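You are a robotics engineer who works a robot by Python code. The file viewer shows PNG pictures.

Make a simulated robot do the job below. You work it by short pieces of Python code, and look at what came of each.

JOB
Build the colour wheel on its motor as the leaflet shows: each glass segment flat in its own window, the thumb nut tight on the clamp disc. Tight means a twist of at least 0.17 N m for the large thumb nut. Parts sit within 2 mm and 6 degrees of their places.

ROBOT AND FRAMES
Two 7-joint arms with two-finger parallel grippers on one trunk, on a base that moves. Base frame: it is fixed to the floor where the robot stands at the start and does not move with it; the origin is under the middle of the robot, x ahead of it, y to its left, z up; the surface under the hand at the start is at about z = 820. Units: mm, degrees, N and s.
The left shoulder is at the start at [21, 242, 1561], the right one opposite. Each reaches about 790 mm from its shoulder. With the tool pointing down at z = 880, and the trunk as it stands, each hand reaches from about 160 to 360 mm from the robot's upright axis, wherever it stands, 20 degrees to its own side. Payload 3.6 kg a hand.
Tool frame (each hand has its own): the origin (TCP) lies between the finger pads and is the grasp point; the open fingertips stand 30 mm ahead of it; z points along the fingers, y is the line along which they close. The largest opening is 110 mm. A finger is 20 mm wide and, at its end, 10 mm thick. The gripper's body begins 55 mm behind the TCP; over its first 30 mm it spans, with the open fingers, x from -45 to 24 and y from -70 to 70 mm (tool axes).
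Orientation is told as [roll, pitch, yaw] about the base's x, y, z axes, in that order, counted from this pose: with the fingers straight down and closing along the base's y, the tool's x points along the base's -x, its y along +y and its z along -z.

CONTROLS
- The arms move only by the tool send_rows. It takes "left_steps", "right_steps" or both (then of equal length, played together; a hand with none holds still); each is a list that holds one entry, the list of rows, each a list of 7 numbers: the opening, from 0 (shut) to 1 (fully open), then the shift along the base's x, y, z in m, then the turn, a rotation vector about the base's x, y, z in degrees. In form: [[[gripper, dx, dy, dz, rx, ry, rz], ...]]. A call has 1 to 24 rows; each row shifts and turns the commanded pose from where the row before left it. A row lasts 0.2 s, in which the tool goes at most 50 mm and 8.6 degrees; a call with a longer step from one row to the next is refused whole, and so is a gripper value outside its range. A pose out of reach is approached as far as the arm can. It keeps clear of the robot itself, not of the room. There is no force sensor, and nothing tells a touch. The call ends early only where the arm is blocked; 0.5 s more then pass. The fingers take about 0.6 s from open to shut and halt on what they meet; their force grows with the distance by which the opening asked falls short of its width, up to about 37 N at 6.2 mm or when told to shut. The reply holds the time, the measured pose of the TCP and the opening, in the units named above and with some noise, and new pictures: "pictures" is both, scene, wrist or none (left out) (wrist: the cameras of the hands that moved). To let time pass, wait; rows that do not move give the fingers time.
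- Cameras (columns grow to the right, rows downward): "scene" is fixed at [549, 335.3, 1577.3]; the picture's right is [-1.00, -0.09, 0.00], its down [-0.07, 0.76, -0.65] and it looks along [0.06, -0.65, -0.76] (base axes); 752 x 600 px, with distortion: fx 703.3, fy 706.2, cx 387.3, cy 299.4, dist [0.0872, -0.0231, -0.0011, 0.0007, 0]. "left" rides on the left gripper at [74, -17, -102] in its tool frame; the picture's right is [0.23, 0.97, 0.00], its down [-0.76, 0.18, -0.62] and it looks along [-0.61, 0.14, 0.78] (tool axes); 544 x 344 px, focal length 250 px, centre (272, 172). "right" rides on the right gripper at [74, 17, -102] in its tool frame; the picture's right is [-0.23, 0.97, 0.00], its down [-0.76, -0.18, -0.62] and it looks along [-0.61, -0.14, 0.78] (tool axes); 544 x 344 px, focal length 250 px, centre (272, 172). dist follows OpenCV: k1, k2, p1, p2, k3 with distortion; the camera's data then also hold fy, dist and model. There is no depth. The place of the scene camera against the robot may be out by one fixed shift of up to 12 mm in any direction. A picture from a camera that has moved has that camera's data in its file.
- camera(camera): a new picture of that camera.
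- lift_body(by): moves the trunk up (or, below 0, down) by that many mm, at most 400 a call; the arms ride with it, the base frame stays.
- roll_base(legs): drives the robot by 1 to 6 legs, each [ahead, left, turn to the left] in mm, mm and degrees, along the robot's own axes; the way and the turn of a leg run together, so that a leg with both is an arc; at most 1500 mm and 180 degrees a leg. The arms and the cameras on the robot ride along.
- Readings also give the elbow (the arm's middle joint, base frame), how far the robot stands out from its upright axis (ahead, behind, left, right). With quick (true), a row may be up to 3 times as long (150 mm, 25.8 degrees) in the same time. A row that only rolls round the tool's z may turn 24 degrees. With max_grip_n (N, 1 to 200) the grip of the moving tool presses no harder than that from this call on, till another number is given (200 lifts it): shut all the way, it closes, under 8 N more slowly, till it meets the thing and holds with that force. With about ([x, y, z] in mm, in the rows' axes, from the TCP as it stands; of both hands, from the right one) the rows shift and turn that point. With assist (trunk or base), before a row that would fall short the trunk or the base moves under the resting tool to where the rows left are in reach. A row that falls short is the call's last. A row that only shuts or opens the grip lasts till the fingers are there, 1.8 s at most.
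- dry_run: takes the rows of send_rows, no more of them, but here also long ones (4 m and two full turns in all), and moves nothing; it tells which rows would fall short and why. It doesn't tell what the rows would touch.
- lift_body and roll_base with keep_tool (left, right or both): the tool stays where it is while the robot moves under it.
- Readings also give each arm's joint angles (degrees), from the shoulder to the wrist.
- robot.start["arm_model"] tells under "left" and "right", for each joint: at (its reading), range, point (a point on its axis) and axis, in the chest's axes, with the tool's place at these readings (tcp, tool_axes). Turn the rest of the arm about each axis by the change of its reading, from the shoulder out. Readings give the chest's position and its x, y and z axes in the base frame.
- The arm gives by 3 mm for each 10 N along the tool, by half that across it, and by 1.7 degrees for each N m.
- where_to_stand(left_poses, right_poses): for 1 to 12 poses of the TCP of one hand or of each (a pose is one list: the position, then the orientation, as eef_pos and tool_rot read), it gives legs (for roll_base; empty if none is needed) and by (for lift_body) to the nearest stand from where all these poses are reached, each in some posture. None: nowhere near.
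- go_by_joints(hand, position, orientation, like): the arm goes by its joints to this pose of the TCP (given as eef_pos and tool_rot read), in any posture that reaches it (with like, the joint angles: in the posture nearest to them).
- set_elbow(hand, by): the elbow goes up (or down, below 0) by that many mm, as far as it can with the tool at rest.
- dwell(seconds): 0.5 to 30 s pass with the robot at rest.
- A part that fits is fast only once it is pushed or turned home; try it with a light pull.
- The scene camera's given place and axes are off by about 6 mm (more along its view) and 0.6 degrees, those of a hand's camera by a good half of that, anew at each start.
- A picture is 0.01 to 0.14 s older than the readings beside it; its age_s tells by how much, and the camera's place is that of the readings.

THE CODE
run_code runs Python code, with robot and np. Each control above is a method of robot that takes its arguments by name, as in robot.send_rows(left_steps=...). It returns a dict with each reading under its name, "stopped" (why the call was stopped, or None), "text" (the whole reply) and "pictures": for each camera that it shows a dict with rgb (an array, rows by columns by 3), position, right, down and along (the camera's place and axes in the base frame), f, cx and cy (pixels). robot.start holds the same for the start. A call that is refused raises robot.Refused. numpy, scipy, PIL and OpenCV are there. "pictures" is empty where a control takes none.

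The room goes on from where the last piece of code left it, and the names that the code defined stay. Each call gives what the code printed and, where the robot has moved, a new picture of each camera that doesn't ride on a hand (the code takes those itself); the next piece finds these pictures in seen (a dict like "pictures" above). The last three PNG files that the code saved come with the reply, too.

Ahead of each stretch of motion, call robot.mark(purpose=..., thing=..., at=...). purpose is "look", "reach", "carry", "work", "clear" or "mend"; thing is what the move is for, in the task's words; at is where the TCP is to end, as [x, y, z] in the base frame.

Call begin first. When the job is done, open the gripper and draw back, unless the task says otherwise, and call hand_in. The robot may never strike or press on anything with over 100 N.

Request:
begin()

```text
The code runs in /workdir/runs/start0.
t: 0.0
left_eef_pos: [408.9, 40.9, 1176.9]
left_tool_rot: [0.0, -0.1, 0.0]
left_finger_gap: 109.8
left_joint angles: [24.5, -7.5, -29.6, 86.0, 63.1, -143.9, 89.0]
left_elbow: [170.8, 187.8, 1290.5]
right_eef_pos: [439.0, -363.2, 1148.9]
right_tool_rot: [0.0, -0.1, -0.1]
right_finger_gap: 110.0
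right_joint angles: [46.4, 51.9, -65.6, 83.0, 92.3, -90.3, 55.1]
right_elbow: [182.6, -470.4, 1424.0]
trunk travel left (down, up): [-674.0, 89.0]
robot x, y, heading: [0.2, 3.4, -0.0]
stands out: [498.0, 270.0, 301.0, 543.0]
chest position: [1.0, 0.2, 1561.2]
chest axes: [[1.0, 0.0, -0.0023], [0.0, 1.0, 0.0002], [0.0023, -0.0002, 1.0]]
at 0 s; pictures: scene
```

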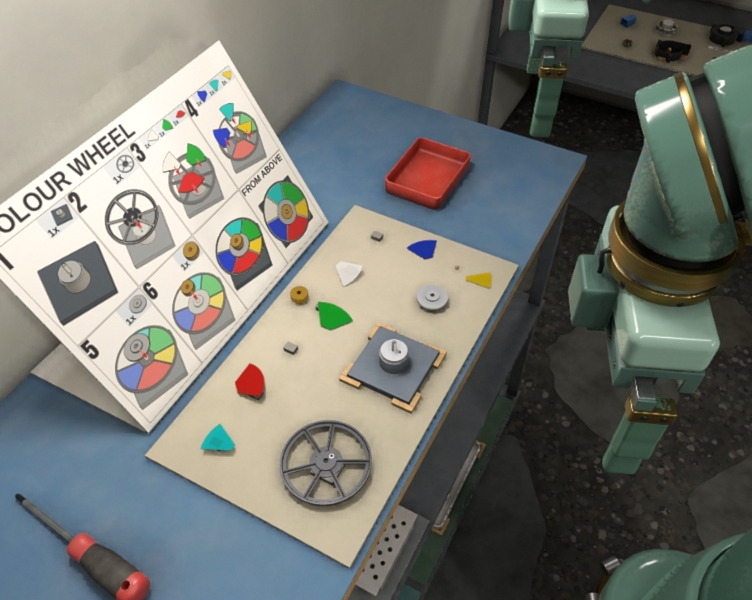

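```python
from PIL import Image
import cv2, json
print(robot.start.keys())
print(robot.start["arm_model"])
pics={}
for c in ["scene","left","right"]:
    r=robot.camera(camera=c)
    p=r["pictures"][c]
    pics[c]=p
    print(c,{k:v for k,v in p.items() if k!='rgb'})
im=Image.fromarray(pics['scene']['rgb'])
im.crop((0,30,340,440)).resize((1360,1640),Image.LANCZOS).save('leaf.png')
Image.fromarray(pics['left']['rgb']).resize((1088,688),Image.LANCZOS).save('l.png')
Image.fromarray(pics['right']['rgb']).resize((1088,688),Image.LANCZOS).save('r.png')
```

```text
dict_keys(['stopped', 'text', 't', 'left_eef_pos', 'left_tool_rot', 'left_finger_gap', 'left_joint angles', 'left_elbow', 'right_eef_pos', 'right_tool_rot', 'right_finger_gap', 'right_joint angles', 'right_elbow', 'trunk travel left (down, up)', 'robot x, y, heading', 'stands out', 'chest position', 'chest axes', 'pictures', 'arm_model'])
{'left': {'at': [24.54, -7.51, -29.58, 86.05, 63.06, -143.86, 89.02], 'range': [[-66.0, 170.0], [-23.0, 147.0], [-147.0, 147.0], [2.0, 144.0], [-164.0, 164.0], [-164.0, 164.0], [-172.0, 172.0]], 'point': [[19.4, 174.0, 0.2], [19.4, 242.0, 0.2], [58.0, 229.7, -84.2], [170.3, 186.9, -268.8], [253.6, 138.2, -263.0], [408.5, 40.9, -193.1], [408.6, 40.9, -248.1]], 'axis': [[0.0, -1.0, 0.0002], [0.9095, 0.0001, 0.4157], [-0.4122, 0.1309, 0.9017], [-0.4963, -0.8622, -0.1017], [-0.7907, 0.4972, -0.3572], [-0.8669, -0.0148, 0.4983], [-0.0022, 0.0001, 1.0]], 'slides': [False, False, False, False, False, False, False], 'tcp': [408.9, 40.8, -383.1], 'tool_axes': [[-1.0, -0.0001, -0.0022], [-0.0001, 1.0, -0.0001], [0.0022, -0.0001, -1.0]]}, 'right': {'at': [46.43, 51.91, -65.6, 83.02, 92.33, -90.3, 55.14], 'range': [[-66.0, 170.0], [-23.0, 147.0], [-147.0, 147.0], [2.0, 144.0], [-164.0, 164.0],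 [-164.0, 164.0], [-172.0, 172.0]], 'point': [[19.4, -173.4, 0.3], [19.4, -241.4, 0.3], [61.3, -315.1, -39.5], [182.4, -470.6, -138.0], [271.0, -452.8, -172.1], [438.0, -362.3, -220.1], [438.1, -362.4, -275.1]], 'axis': [[0.0, -1.0, 0.0002], [-0.689, -0.0001, -0.7247], [0.4471, -0.7871, -0.4249], [0.3919, -0.2547, 0.8841], [0.8524, 0.462, -0.2448], [0.712, -0.495, -0.498], [0.0023, -0.0011, -1.0]], 'slides': [False, False, False, False, False, False, False], 'tcp': [438.4, -362.5, -410.1], 'tool_axes': [[-1.0, -0.0006, -0.0023], [-0.0006, 1.0, -0.0011], [0.0023, -0.0011, -1.0]]}}
scene {'position': array([ 549. ,  335.3, 1577.3]), 'right': array([-0.9961, -0.0881,  0.    ]), 'down': array([-0.0671,  0.7591, -0.6475]), 'along': array([ 0.057 , -0.645 , -0.7621]), 'f': 703.3, 'cx': 387.3, 'cy': 299.4, 'fy': 706.2, 'dist': array([ 0.0872, -0.0231, -0.0011,  0.0007,  0.    ]), 'model': 'radial', 'age_s': 0.092}
left {'position': array([ 336.2,   21.6, 1278.4]), 'right': array([-0.2275,  0.9737,  0.    ]), 'down': array([0.762 , 0.1781, 0.6226]), 'along': array([ 0.6064,  0.1416, -0.7825]), 'f': 250.2, 'cx': 272.0, 'cy': 172.0, 'age_s': 0.095}
right {'position': array([ 364.4, -345. , 1250.4]), 'right': array([ 0.2276,  0.9738, -0.0022]), 'down': array([ 0.7625, -0.1769,  0.6224]), 'along': array([ 0.6057, -0.1433, -0.7827]), 'f': 250.2, 'cx': 272.0, 'cy': 172.0, 'age_s': 0.087}
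at 0 s; pictures: leaf.png, l.png, r.png
```

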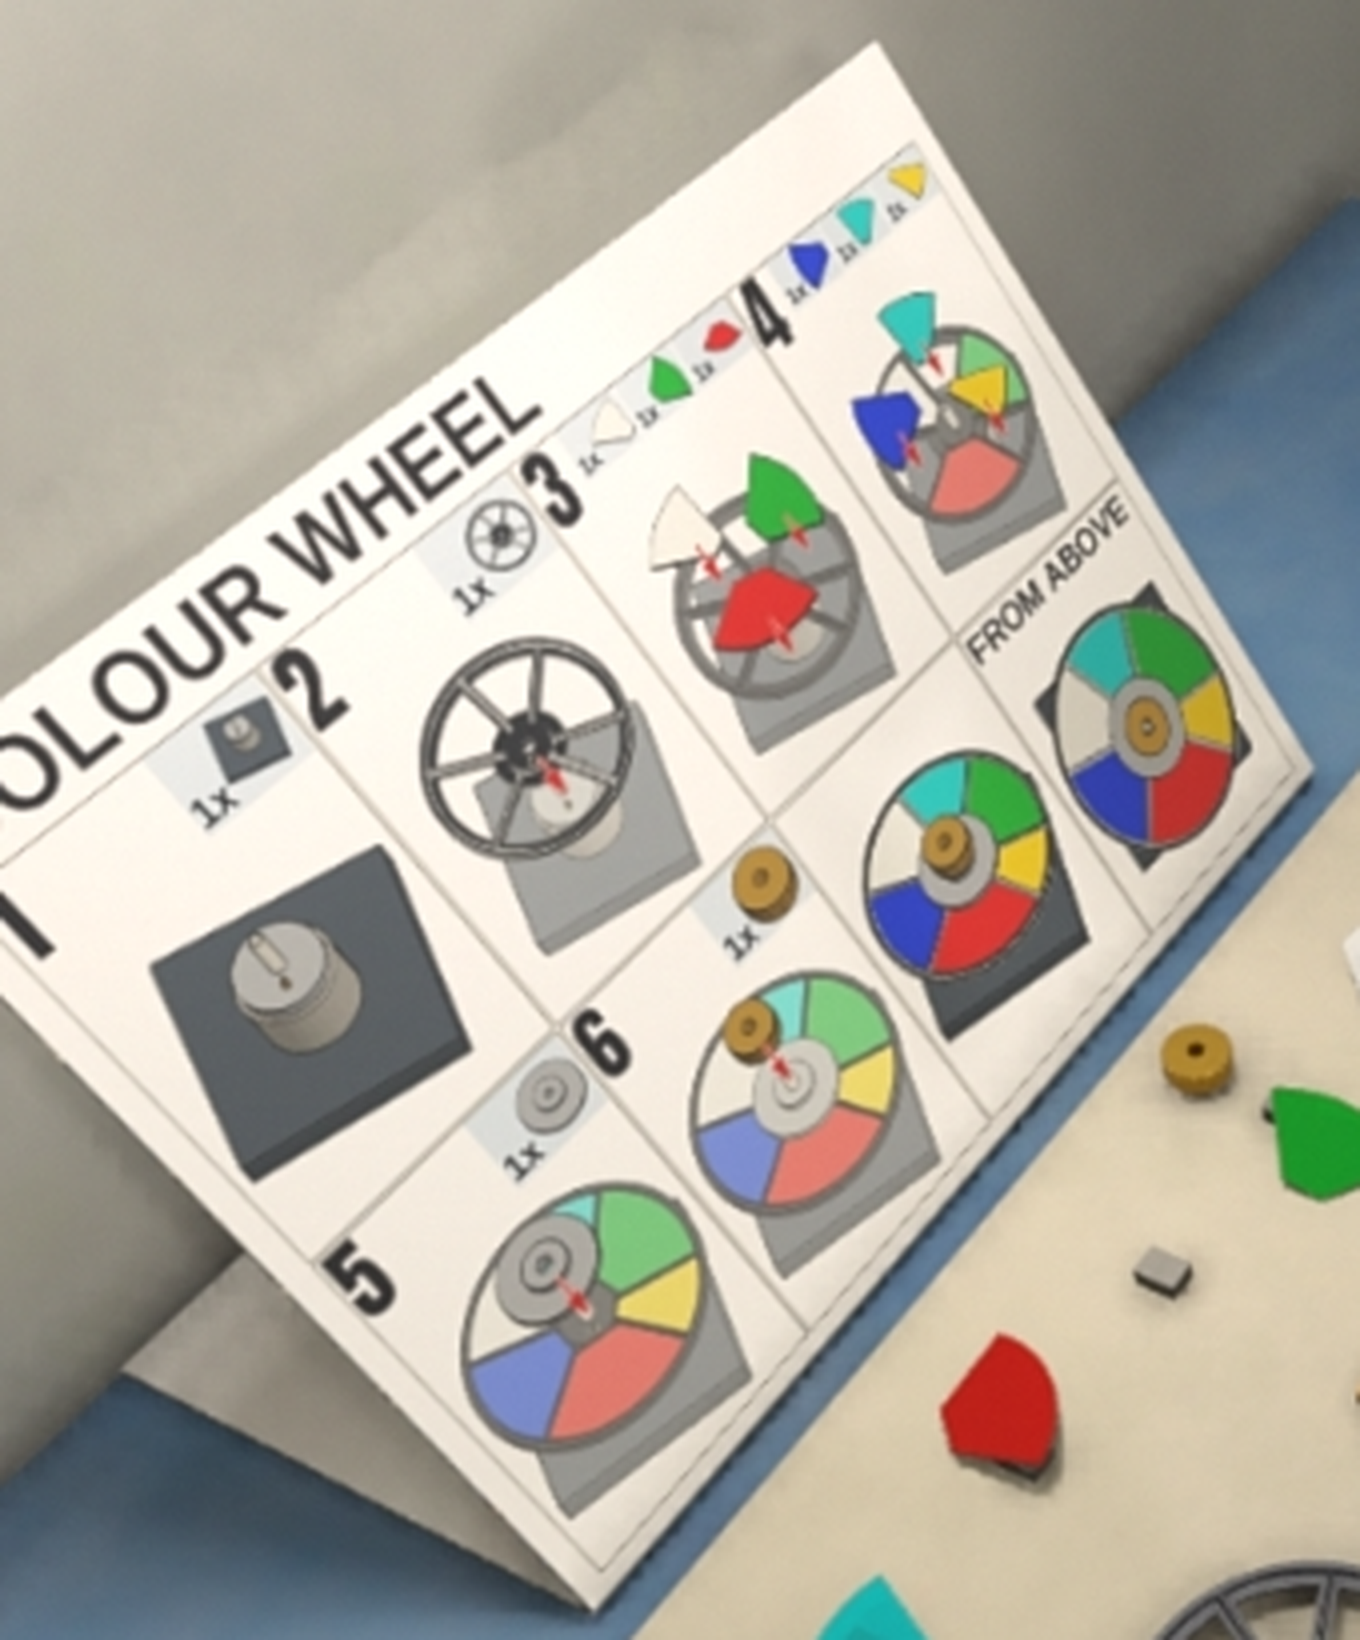

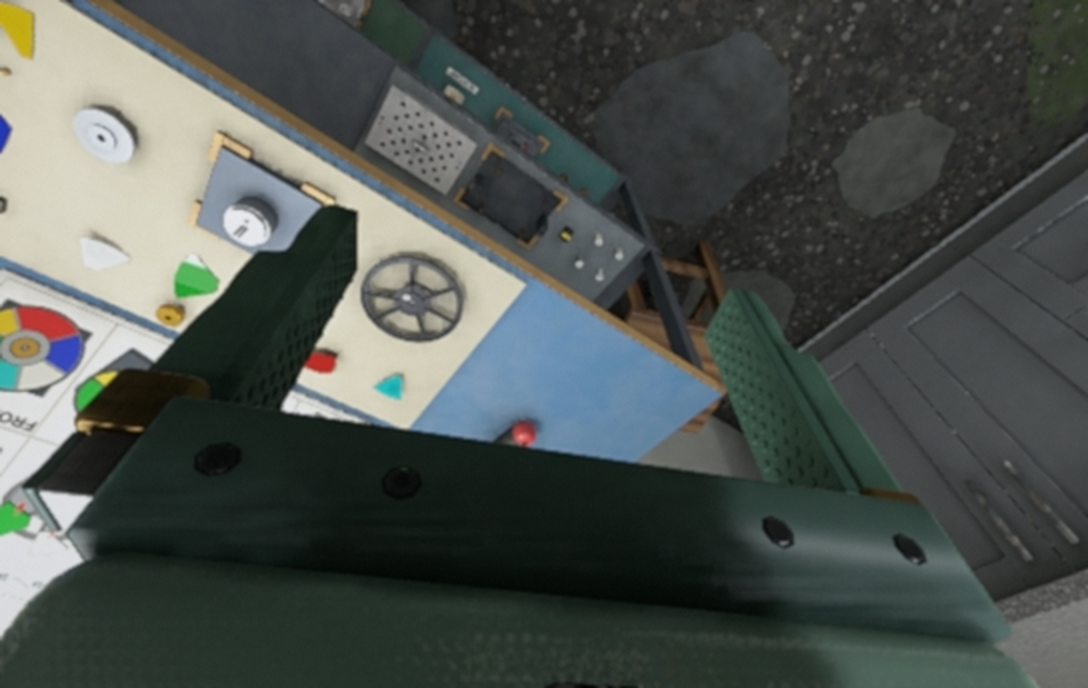

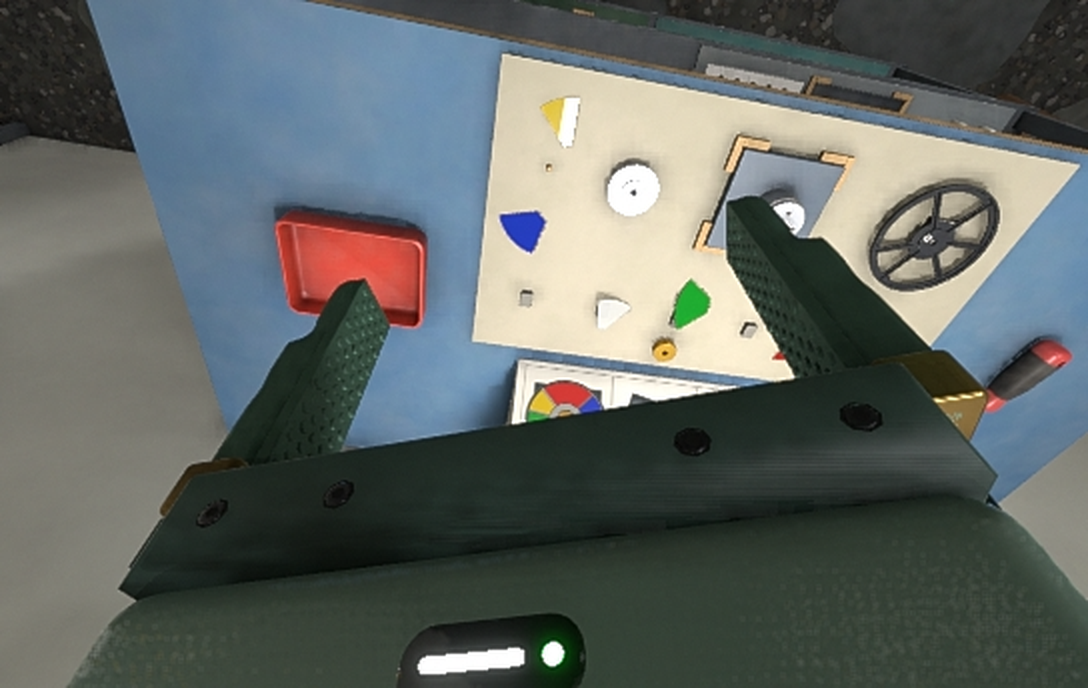

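```python
def grab(c,n=6):
    acc=None
    for i in range(n):
        p=robot.camera(camera=c)["pictures"][c]
        a=p['rgb'].astype(np.float32)
        acc=a if acc is None else acc+a
    q=dict(p); q['rgb']=np.clip(acc/n,0,255).round().astype(np.uint8); q['f32']=acc/n
    return q
def proj(p,P):
    P=np.asarray(P,float); d=P-p['position']
    x=d@p['right']; y=d@p['down']; z=d@p['along']
    x=x/z; y=y/z
    if 'dist' in p:
        k1,k2,p1,p2,k3=p['dist']; r2=x*x+y*y
        s=1+k1*r2+k2*r2**2+k3*r2**3
        x,y=x*s+2*p1*x*y+p2*(r2+2*x*x), y*s+p1*(r2+2*y*y)+2*p2*x*y
    return np.stack([p['cx']+p['f']*x,p['cy']+p.get('fy',p['f'])*y],-1)
def ray(p,uv):
    uv=np.asarray(uv,float)
    x=(uv[...,0]-p['cx'])/p['f']; y=(uv[...,1]-p['cy'])/p.get('fy',p['f'])
    if 'dist' in p:
        k1,k2,p1,p2,k3=p['dist']; x0,y0=x.copy(),y.copy()
        for i in range(20):
            r2=x*x+y*y; s=1+k1*r2+k2*r2**2+k3*r2**3
            x,y=(x0-2*p1*x*y-p2*(r2+2*x*x))/s,(y0-p1*(r2+2*y*y)-2*p2*x*y)/s
    d=x[...,None]*p['right']+y[...,None]*p['down']+p['along']
    return d/np.linalg.norm(d,axis=-1,keepdims=True)
def bp(p,uv,z):
    d=ray(p,uv); t=(z-p['position'][2])/d[...,2]
    return p['position']+t[...,None]*d
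def tri(obs):
    A=np.zeros((3,3));b=np.zeros(3)
    for p,uv in obs:
        d=ray(p,uv);M=np.eye(3)-np.outer(d,d);A+=M;b+=M@p['position']
    X=np.linalg.solve(A,b)
    return X,[np.round(proj(p,X)-uv,1) for p,uv in obs]
def ortho(p,x0,x1,y0,y1,z,s=4,grid=0):
    # top view: up = +x, left = +y
    xs=x1-(np.arange(int((x1-x0)*s))+.5)/s; ys=y1-(np.arange(int((y1-y0)*s))+.5)/s
    X,Y=np.meshgrid(xs,ys,indexing='ij')
    uv=proj(p,np.stack([X,Y,np.full_like(X,z)],-1)).astype(np.float32)
    im=cv2.remap(p['rgb'],uv[...,0],uv[...,1],cv2.INTER_CUBIC)
    im=np.ascontiguousarray(im)
    if grid:
        for x in np.arange(np.ceil(x0/grid)*grid,x1,grid):
            r=int((x1-x)*s); cv2.line(im,(0,r),(12,r),(255,0,255),1); cv2.putText(im,str(int(x)),(14,r+4),0,0.4,(255,0,255),1)
            for y in np.arange(np.ceil(y0/grid)*grid,y1,grid):
                cv2.circle(im,(int((y1-y)*s),r),1,(255,0,255),-1)
        for y in np.arange(np.ceil(y0/grid)*grid,y1,grid):
            c=int((y1-y)*s); cv2.line(im,(c,0),(c,12),(255,0,255),1); cv2.putText(im,str(int(y)),(c-12,24),0,0.4,(255,0,255),1)
    return im
def save(im,n): Image.fromarray(np.asarray(im)).save(n)
def crop(p,u0,v0,u1,v1,s=6):
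    return np.array(Image.fromarray(p['rgb']).crop((u0,v0,u1,v1)).resize(((u1-u0)*s,(v1-v0)*s),Image.BICUBIC))
S0=grab('scene',12);L0=grab('left',8);R0=grab('right',8)
save(crop(S0,180,200,530,520,4),'a.png')
save(crop(R0,225,15,545,200,5),'b.png')
save(ortho(S0,330,800,-520,120,820,2.2,50),'c.png')
```

```text
at 0 s; pictures: a.png, b.png, c.png
```

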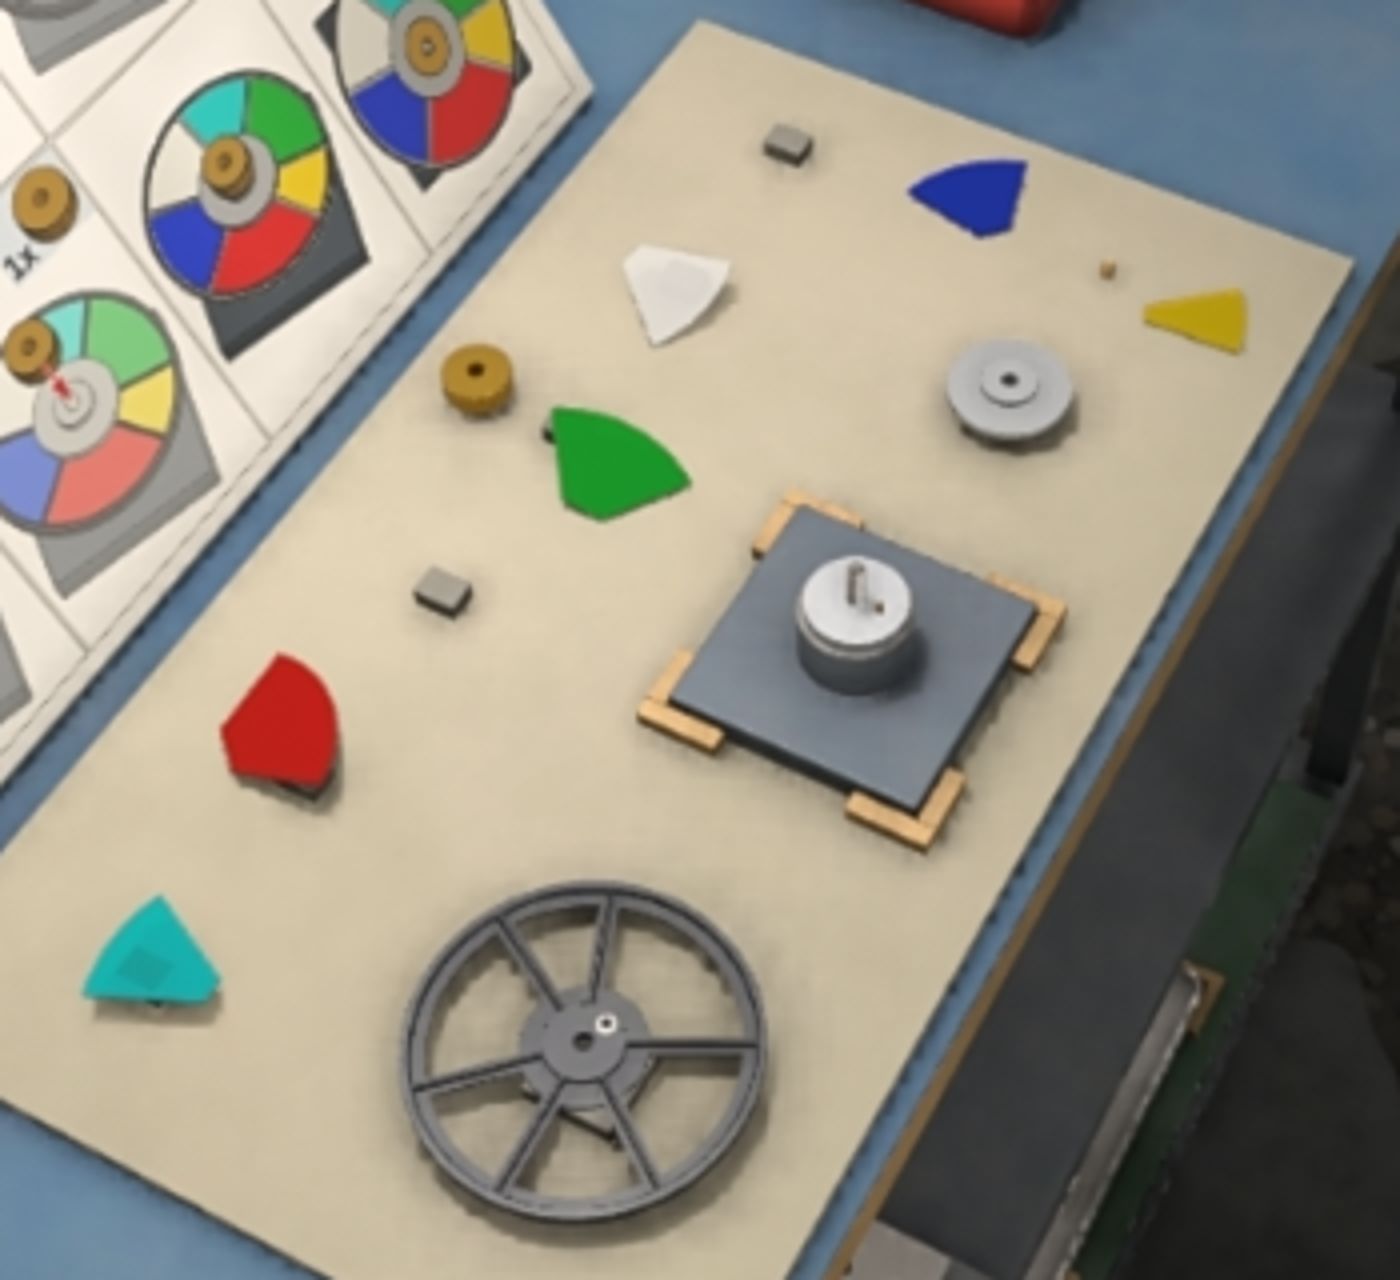

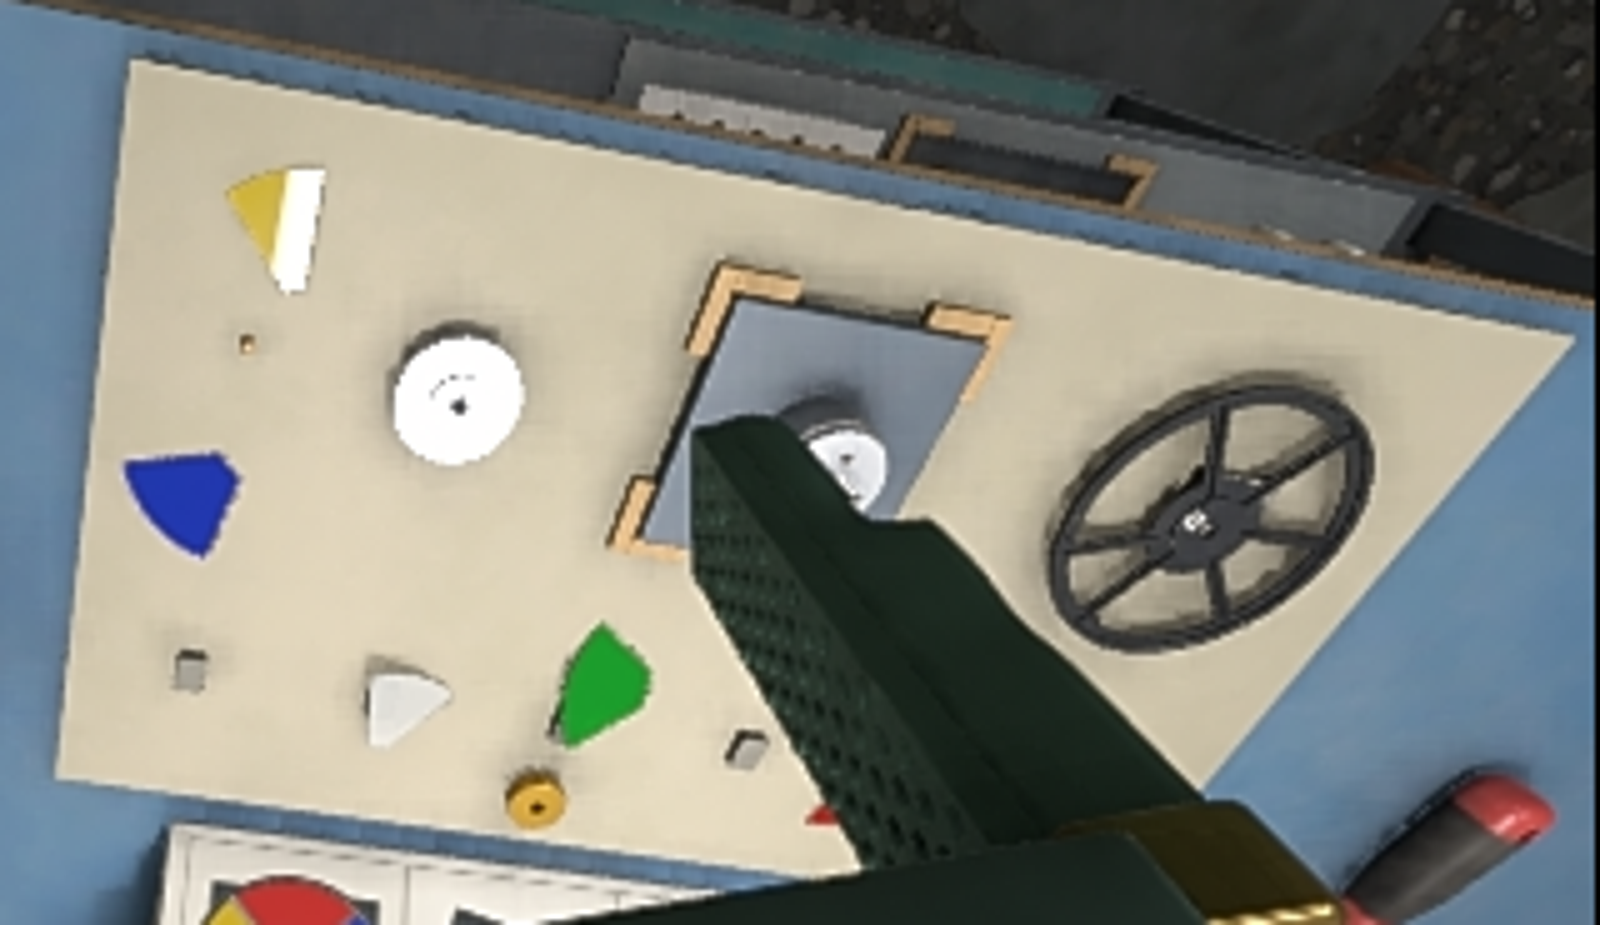

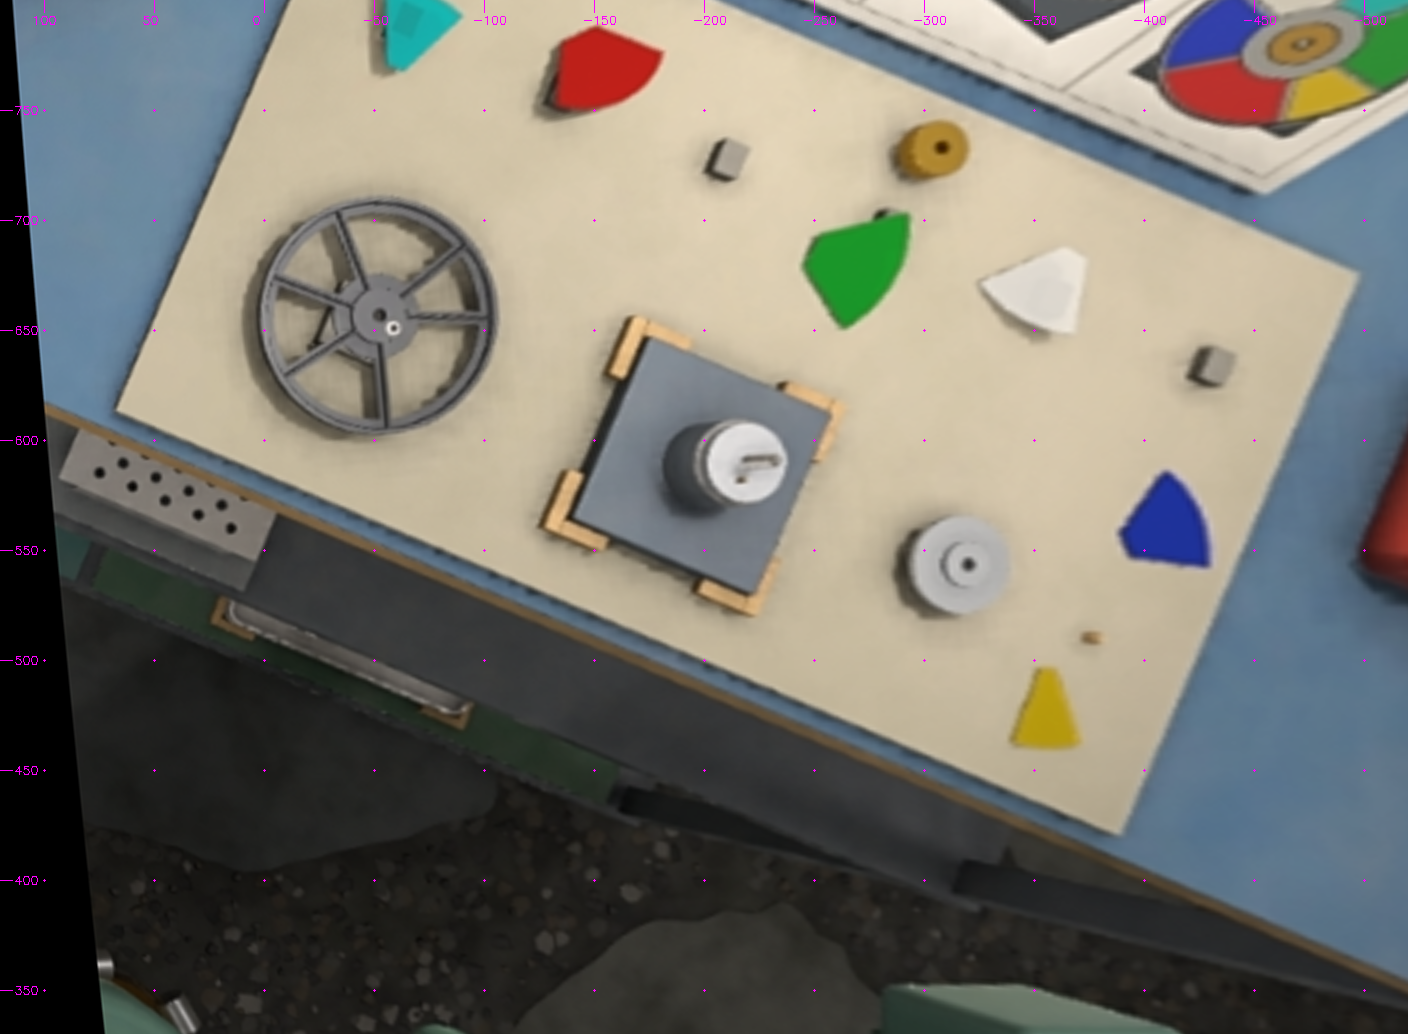

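```python
S0=grab('scene',30)
save(crop(S0,270,405,385,520,12),'a.png')
save(crop(S0,325,220,505,410,8),'b.png')
save(crop(S0,190,250,375,470,7),'c.png')
```

```text
at 0 s; pictures: a.png, b.png, c.png
```

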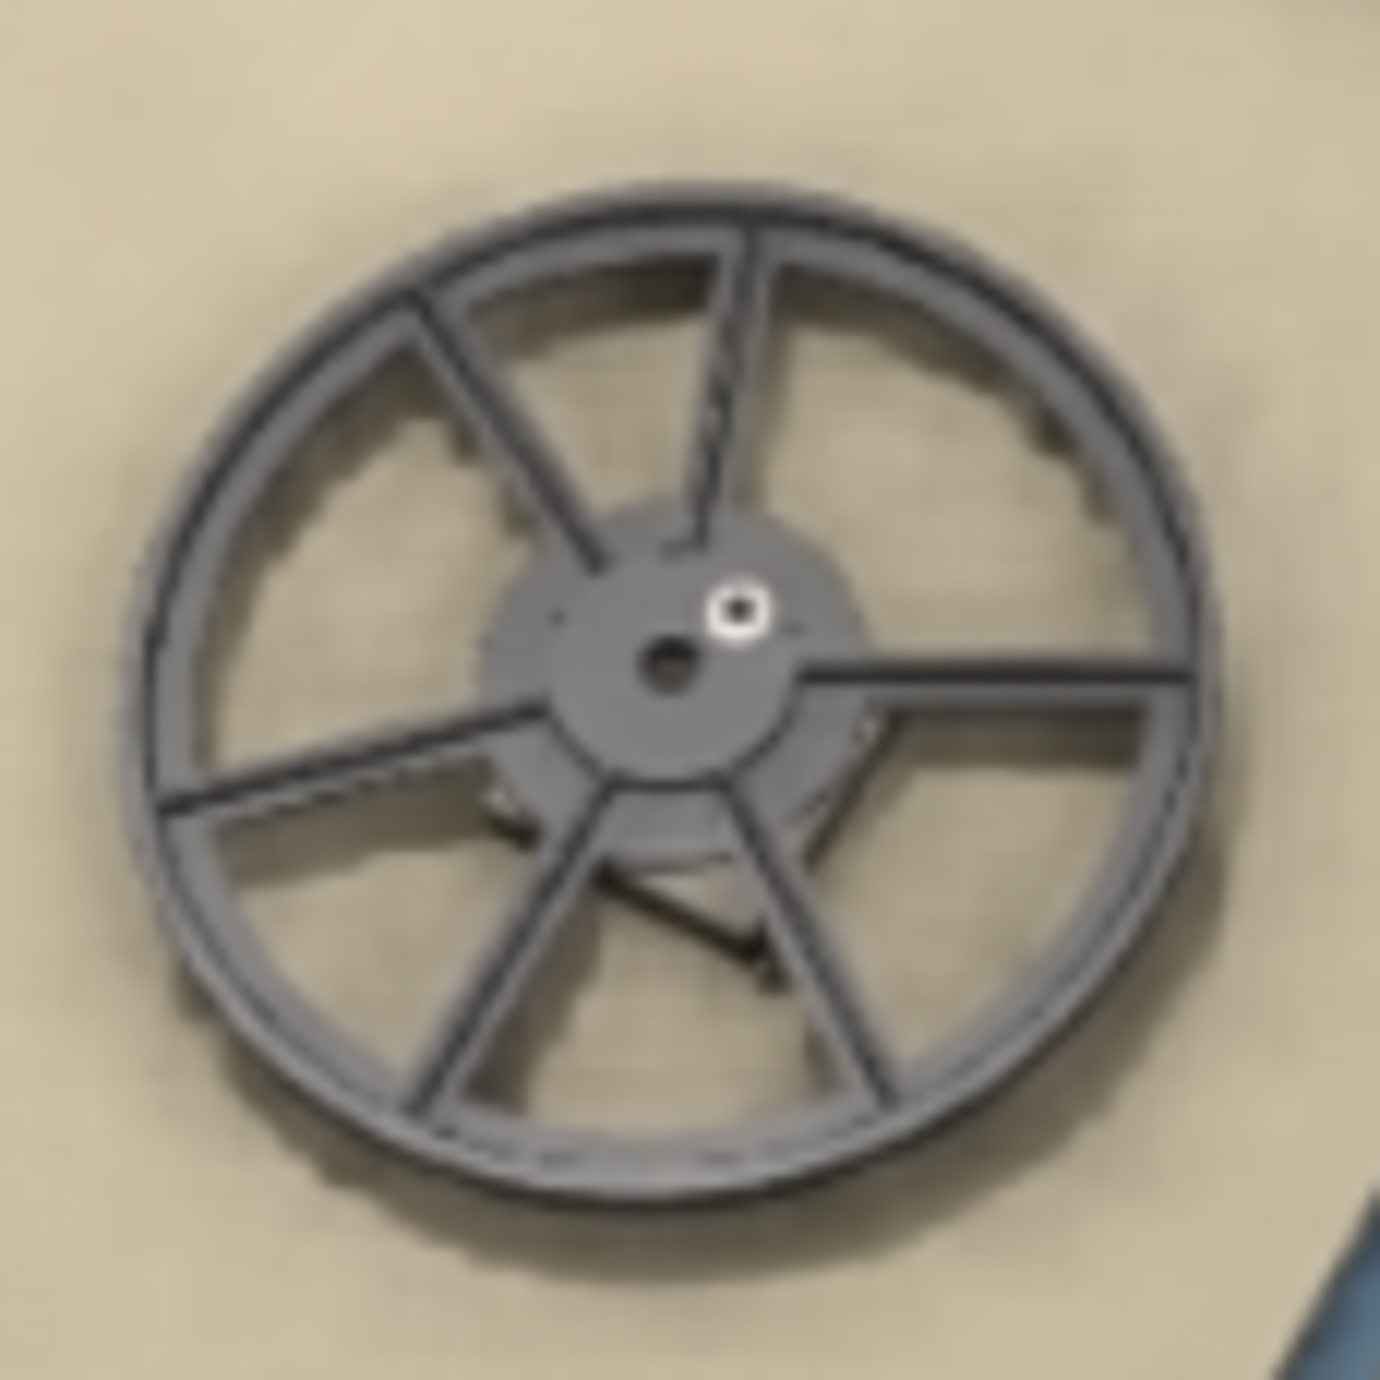

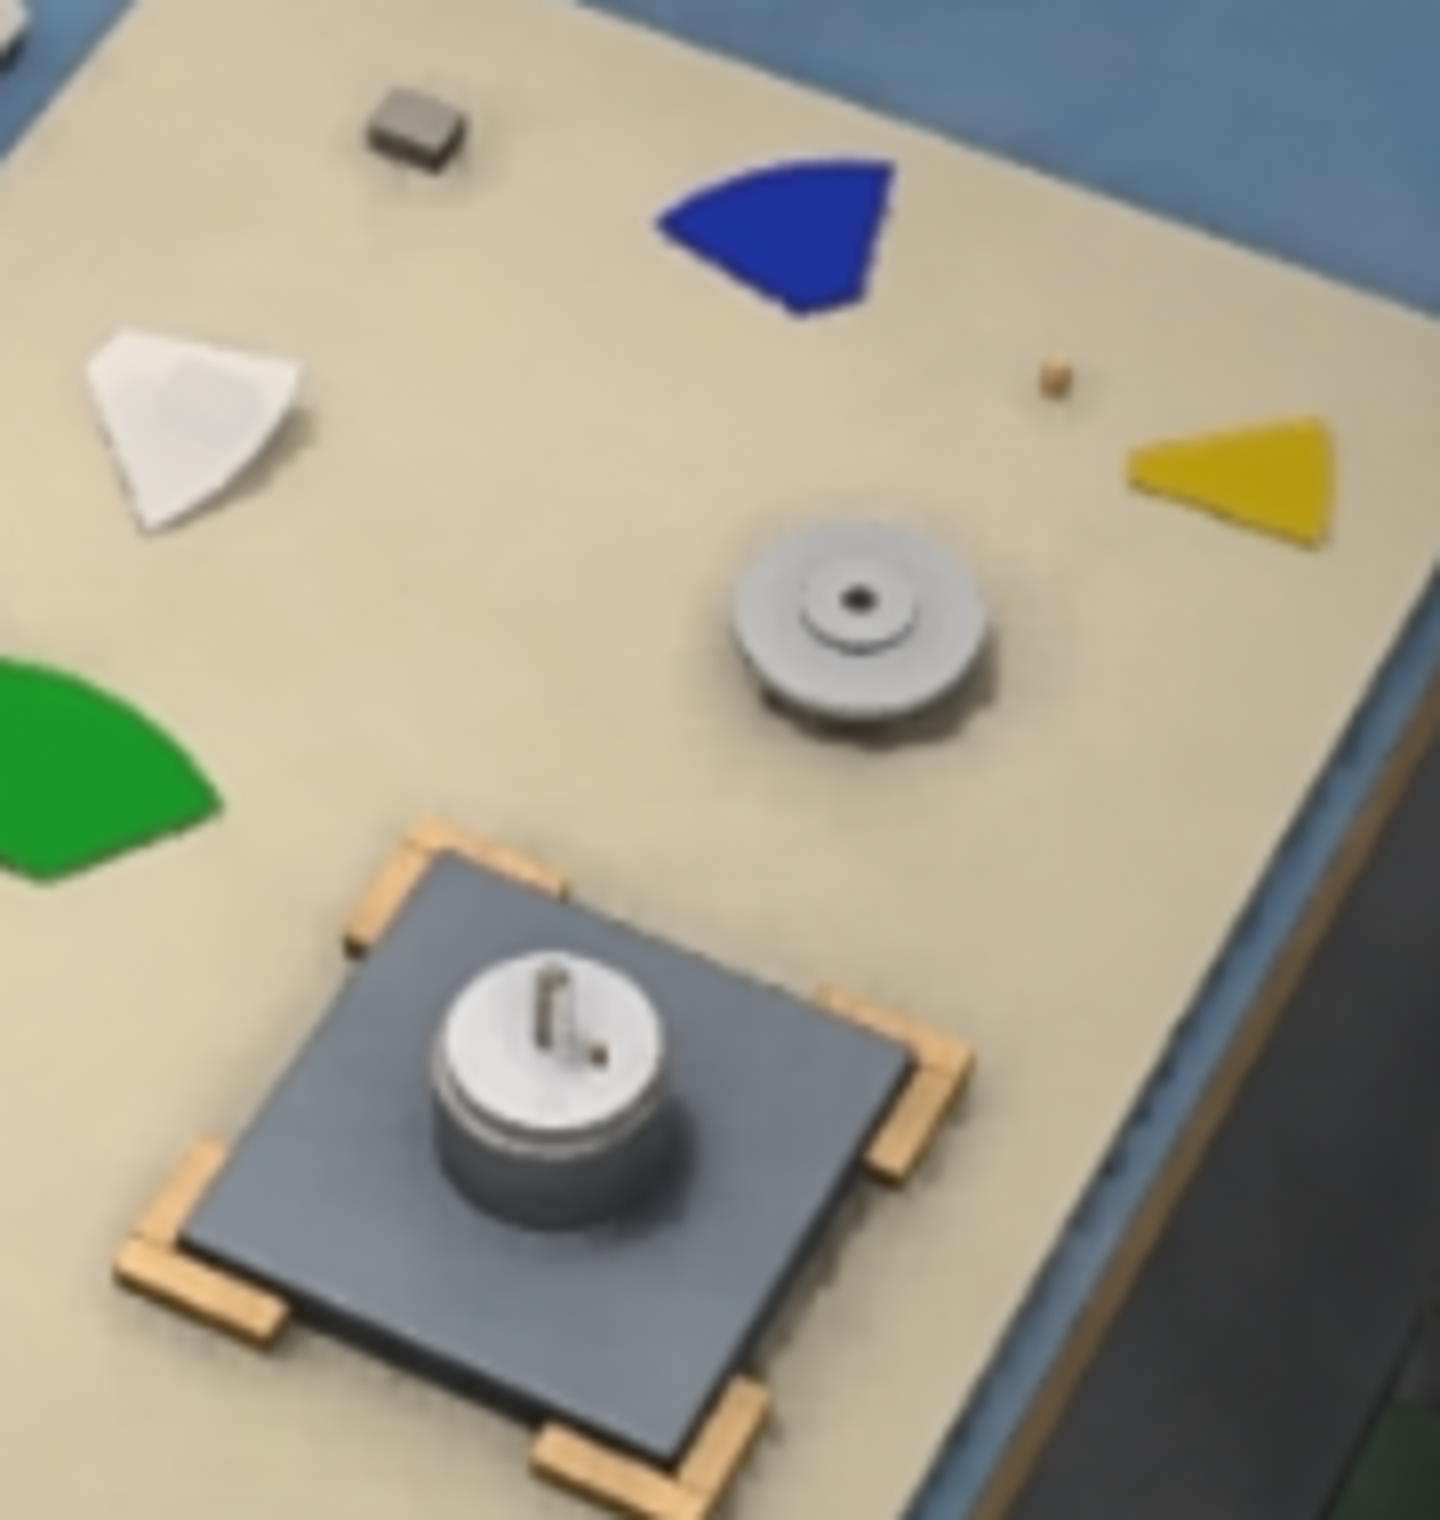

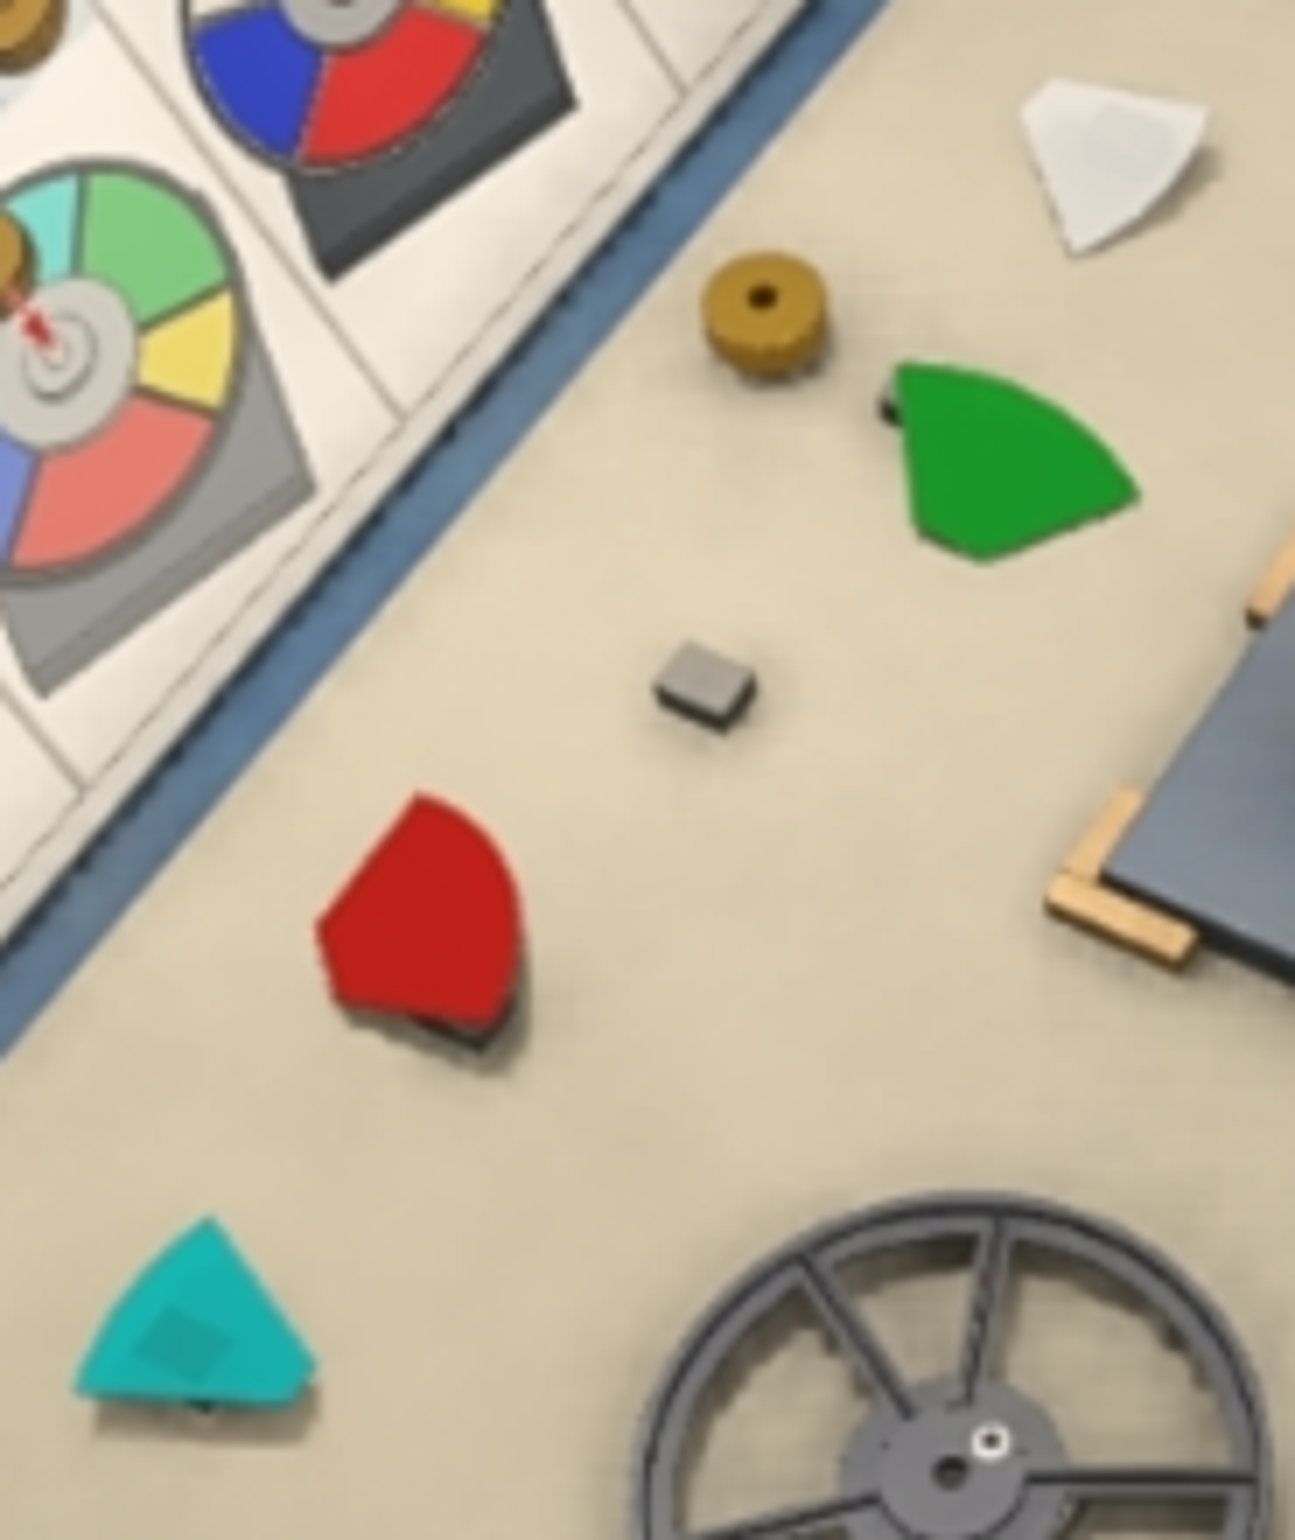

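```python
def cropg(p,u0,v0,u1,v1,s=6,step=10,pts=None,gain=1.0):
    # pixel centre convention: pixel i has coordinate i
    a=p['f32'] if 'f32' in p else p['rgb'].astype(np.float32)
    W,H=int((u1-u0)*s),int((v1-v0)*s)
    U,V=np.meshgrid(u0+np.arange(W)/s,v0+np.arange(H)/s)
    im=np.clip(cv2.remap(a,U.astype(np.float32),V.astype(np.float32),cv2.INTER_CUBIC)*gain,0,255).astype(np.uint8)
    im=np.ascontiguousarray(im)
    if step:
        for u in np.arange(np.ceil(u0/step)*step,u1,step):
            c=int(round((u-u0)*s)); cv2.line(im,(c,0),(c,8),(255,0,255),1); cv2.putText(im,str(int(u)),(c-12,20),0,0.4,(255,0,255),1)
            for v in np.arange(np.ceil(v0/step)*step,v1,step): cv2.circle(im,(c,int(round((v-v0)*s))),1,(255,0,255),-1)
        for v in np.arange(np.ceil(v0/step)*step,v1,step):
            r=int(round((v-v0)*s)); cv2.line(im,(0,r),(8,r),(255,0,255),1); cv2.putText(im,str(int(v)),(10,r+4),0,0.4,(255,0,255),1)
    if pts is not None:
        for q in pts: cv2.circle(im,(int(round((q[0]-u0)*s)),int(round((q[1]-v0)*s))),2,(255,120,0),-1)
    return im
save(cropg(L0,0,0,280,220,5),'a.png')
save(cropg(R0,230,20,400,190,8),'b.png')
save(cropg(R0,380,50,544,200,8),'c.png')
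```

```text
at 0 s; pictures: a.png, b.png, c.png
```

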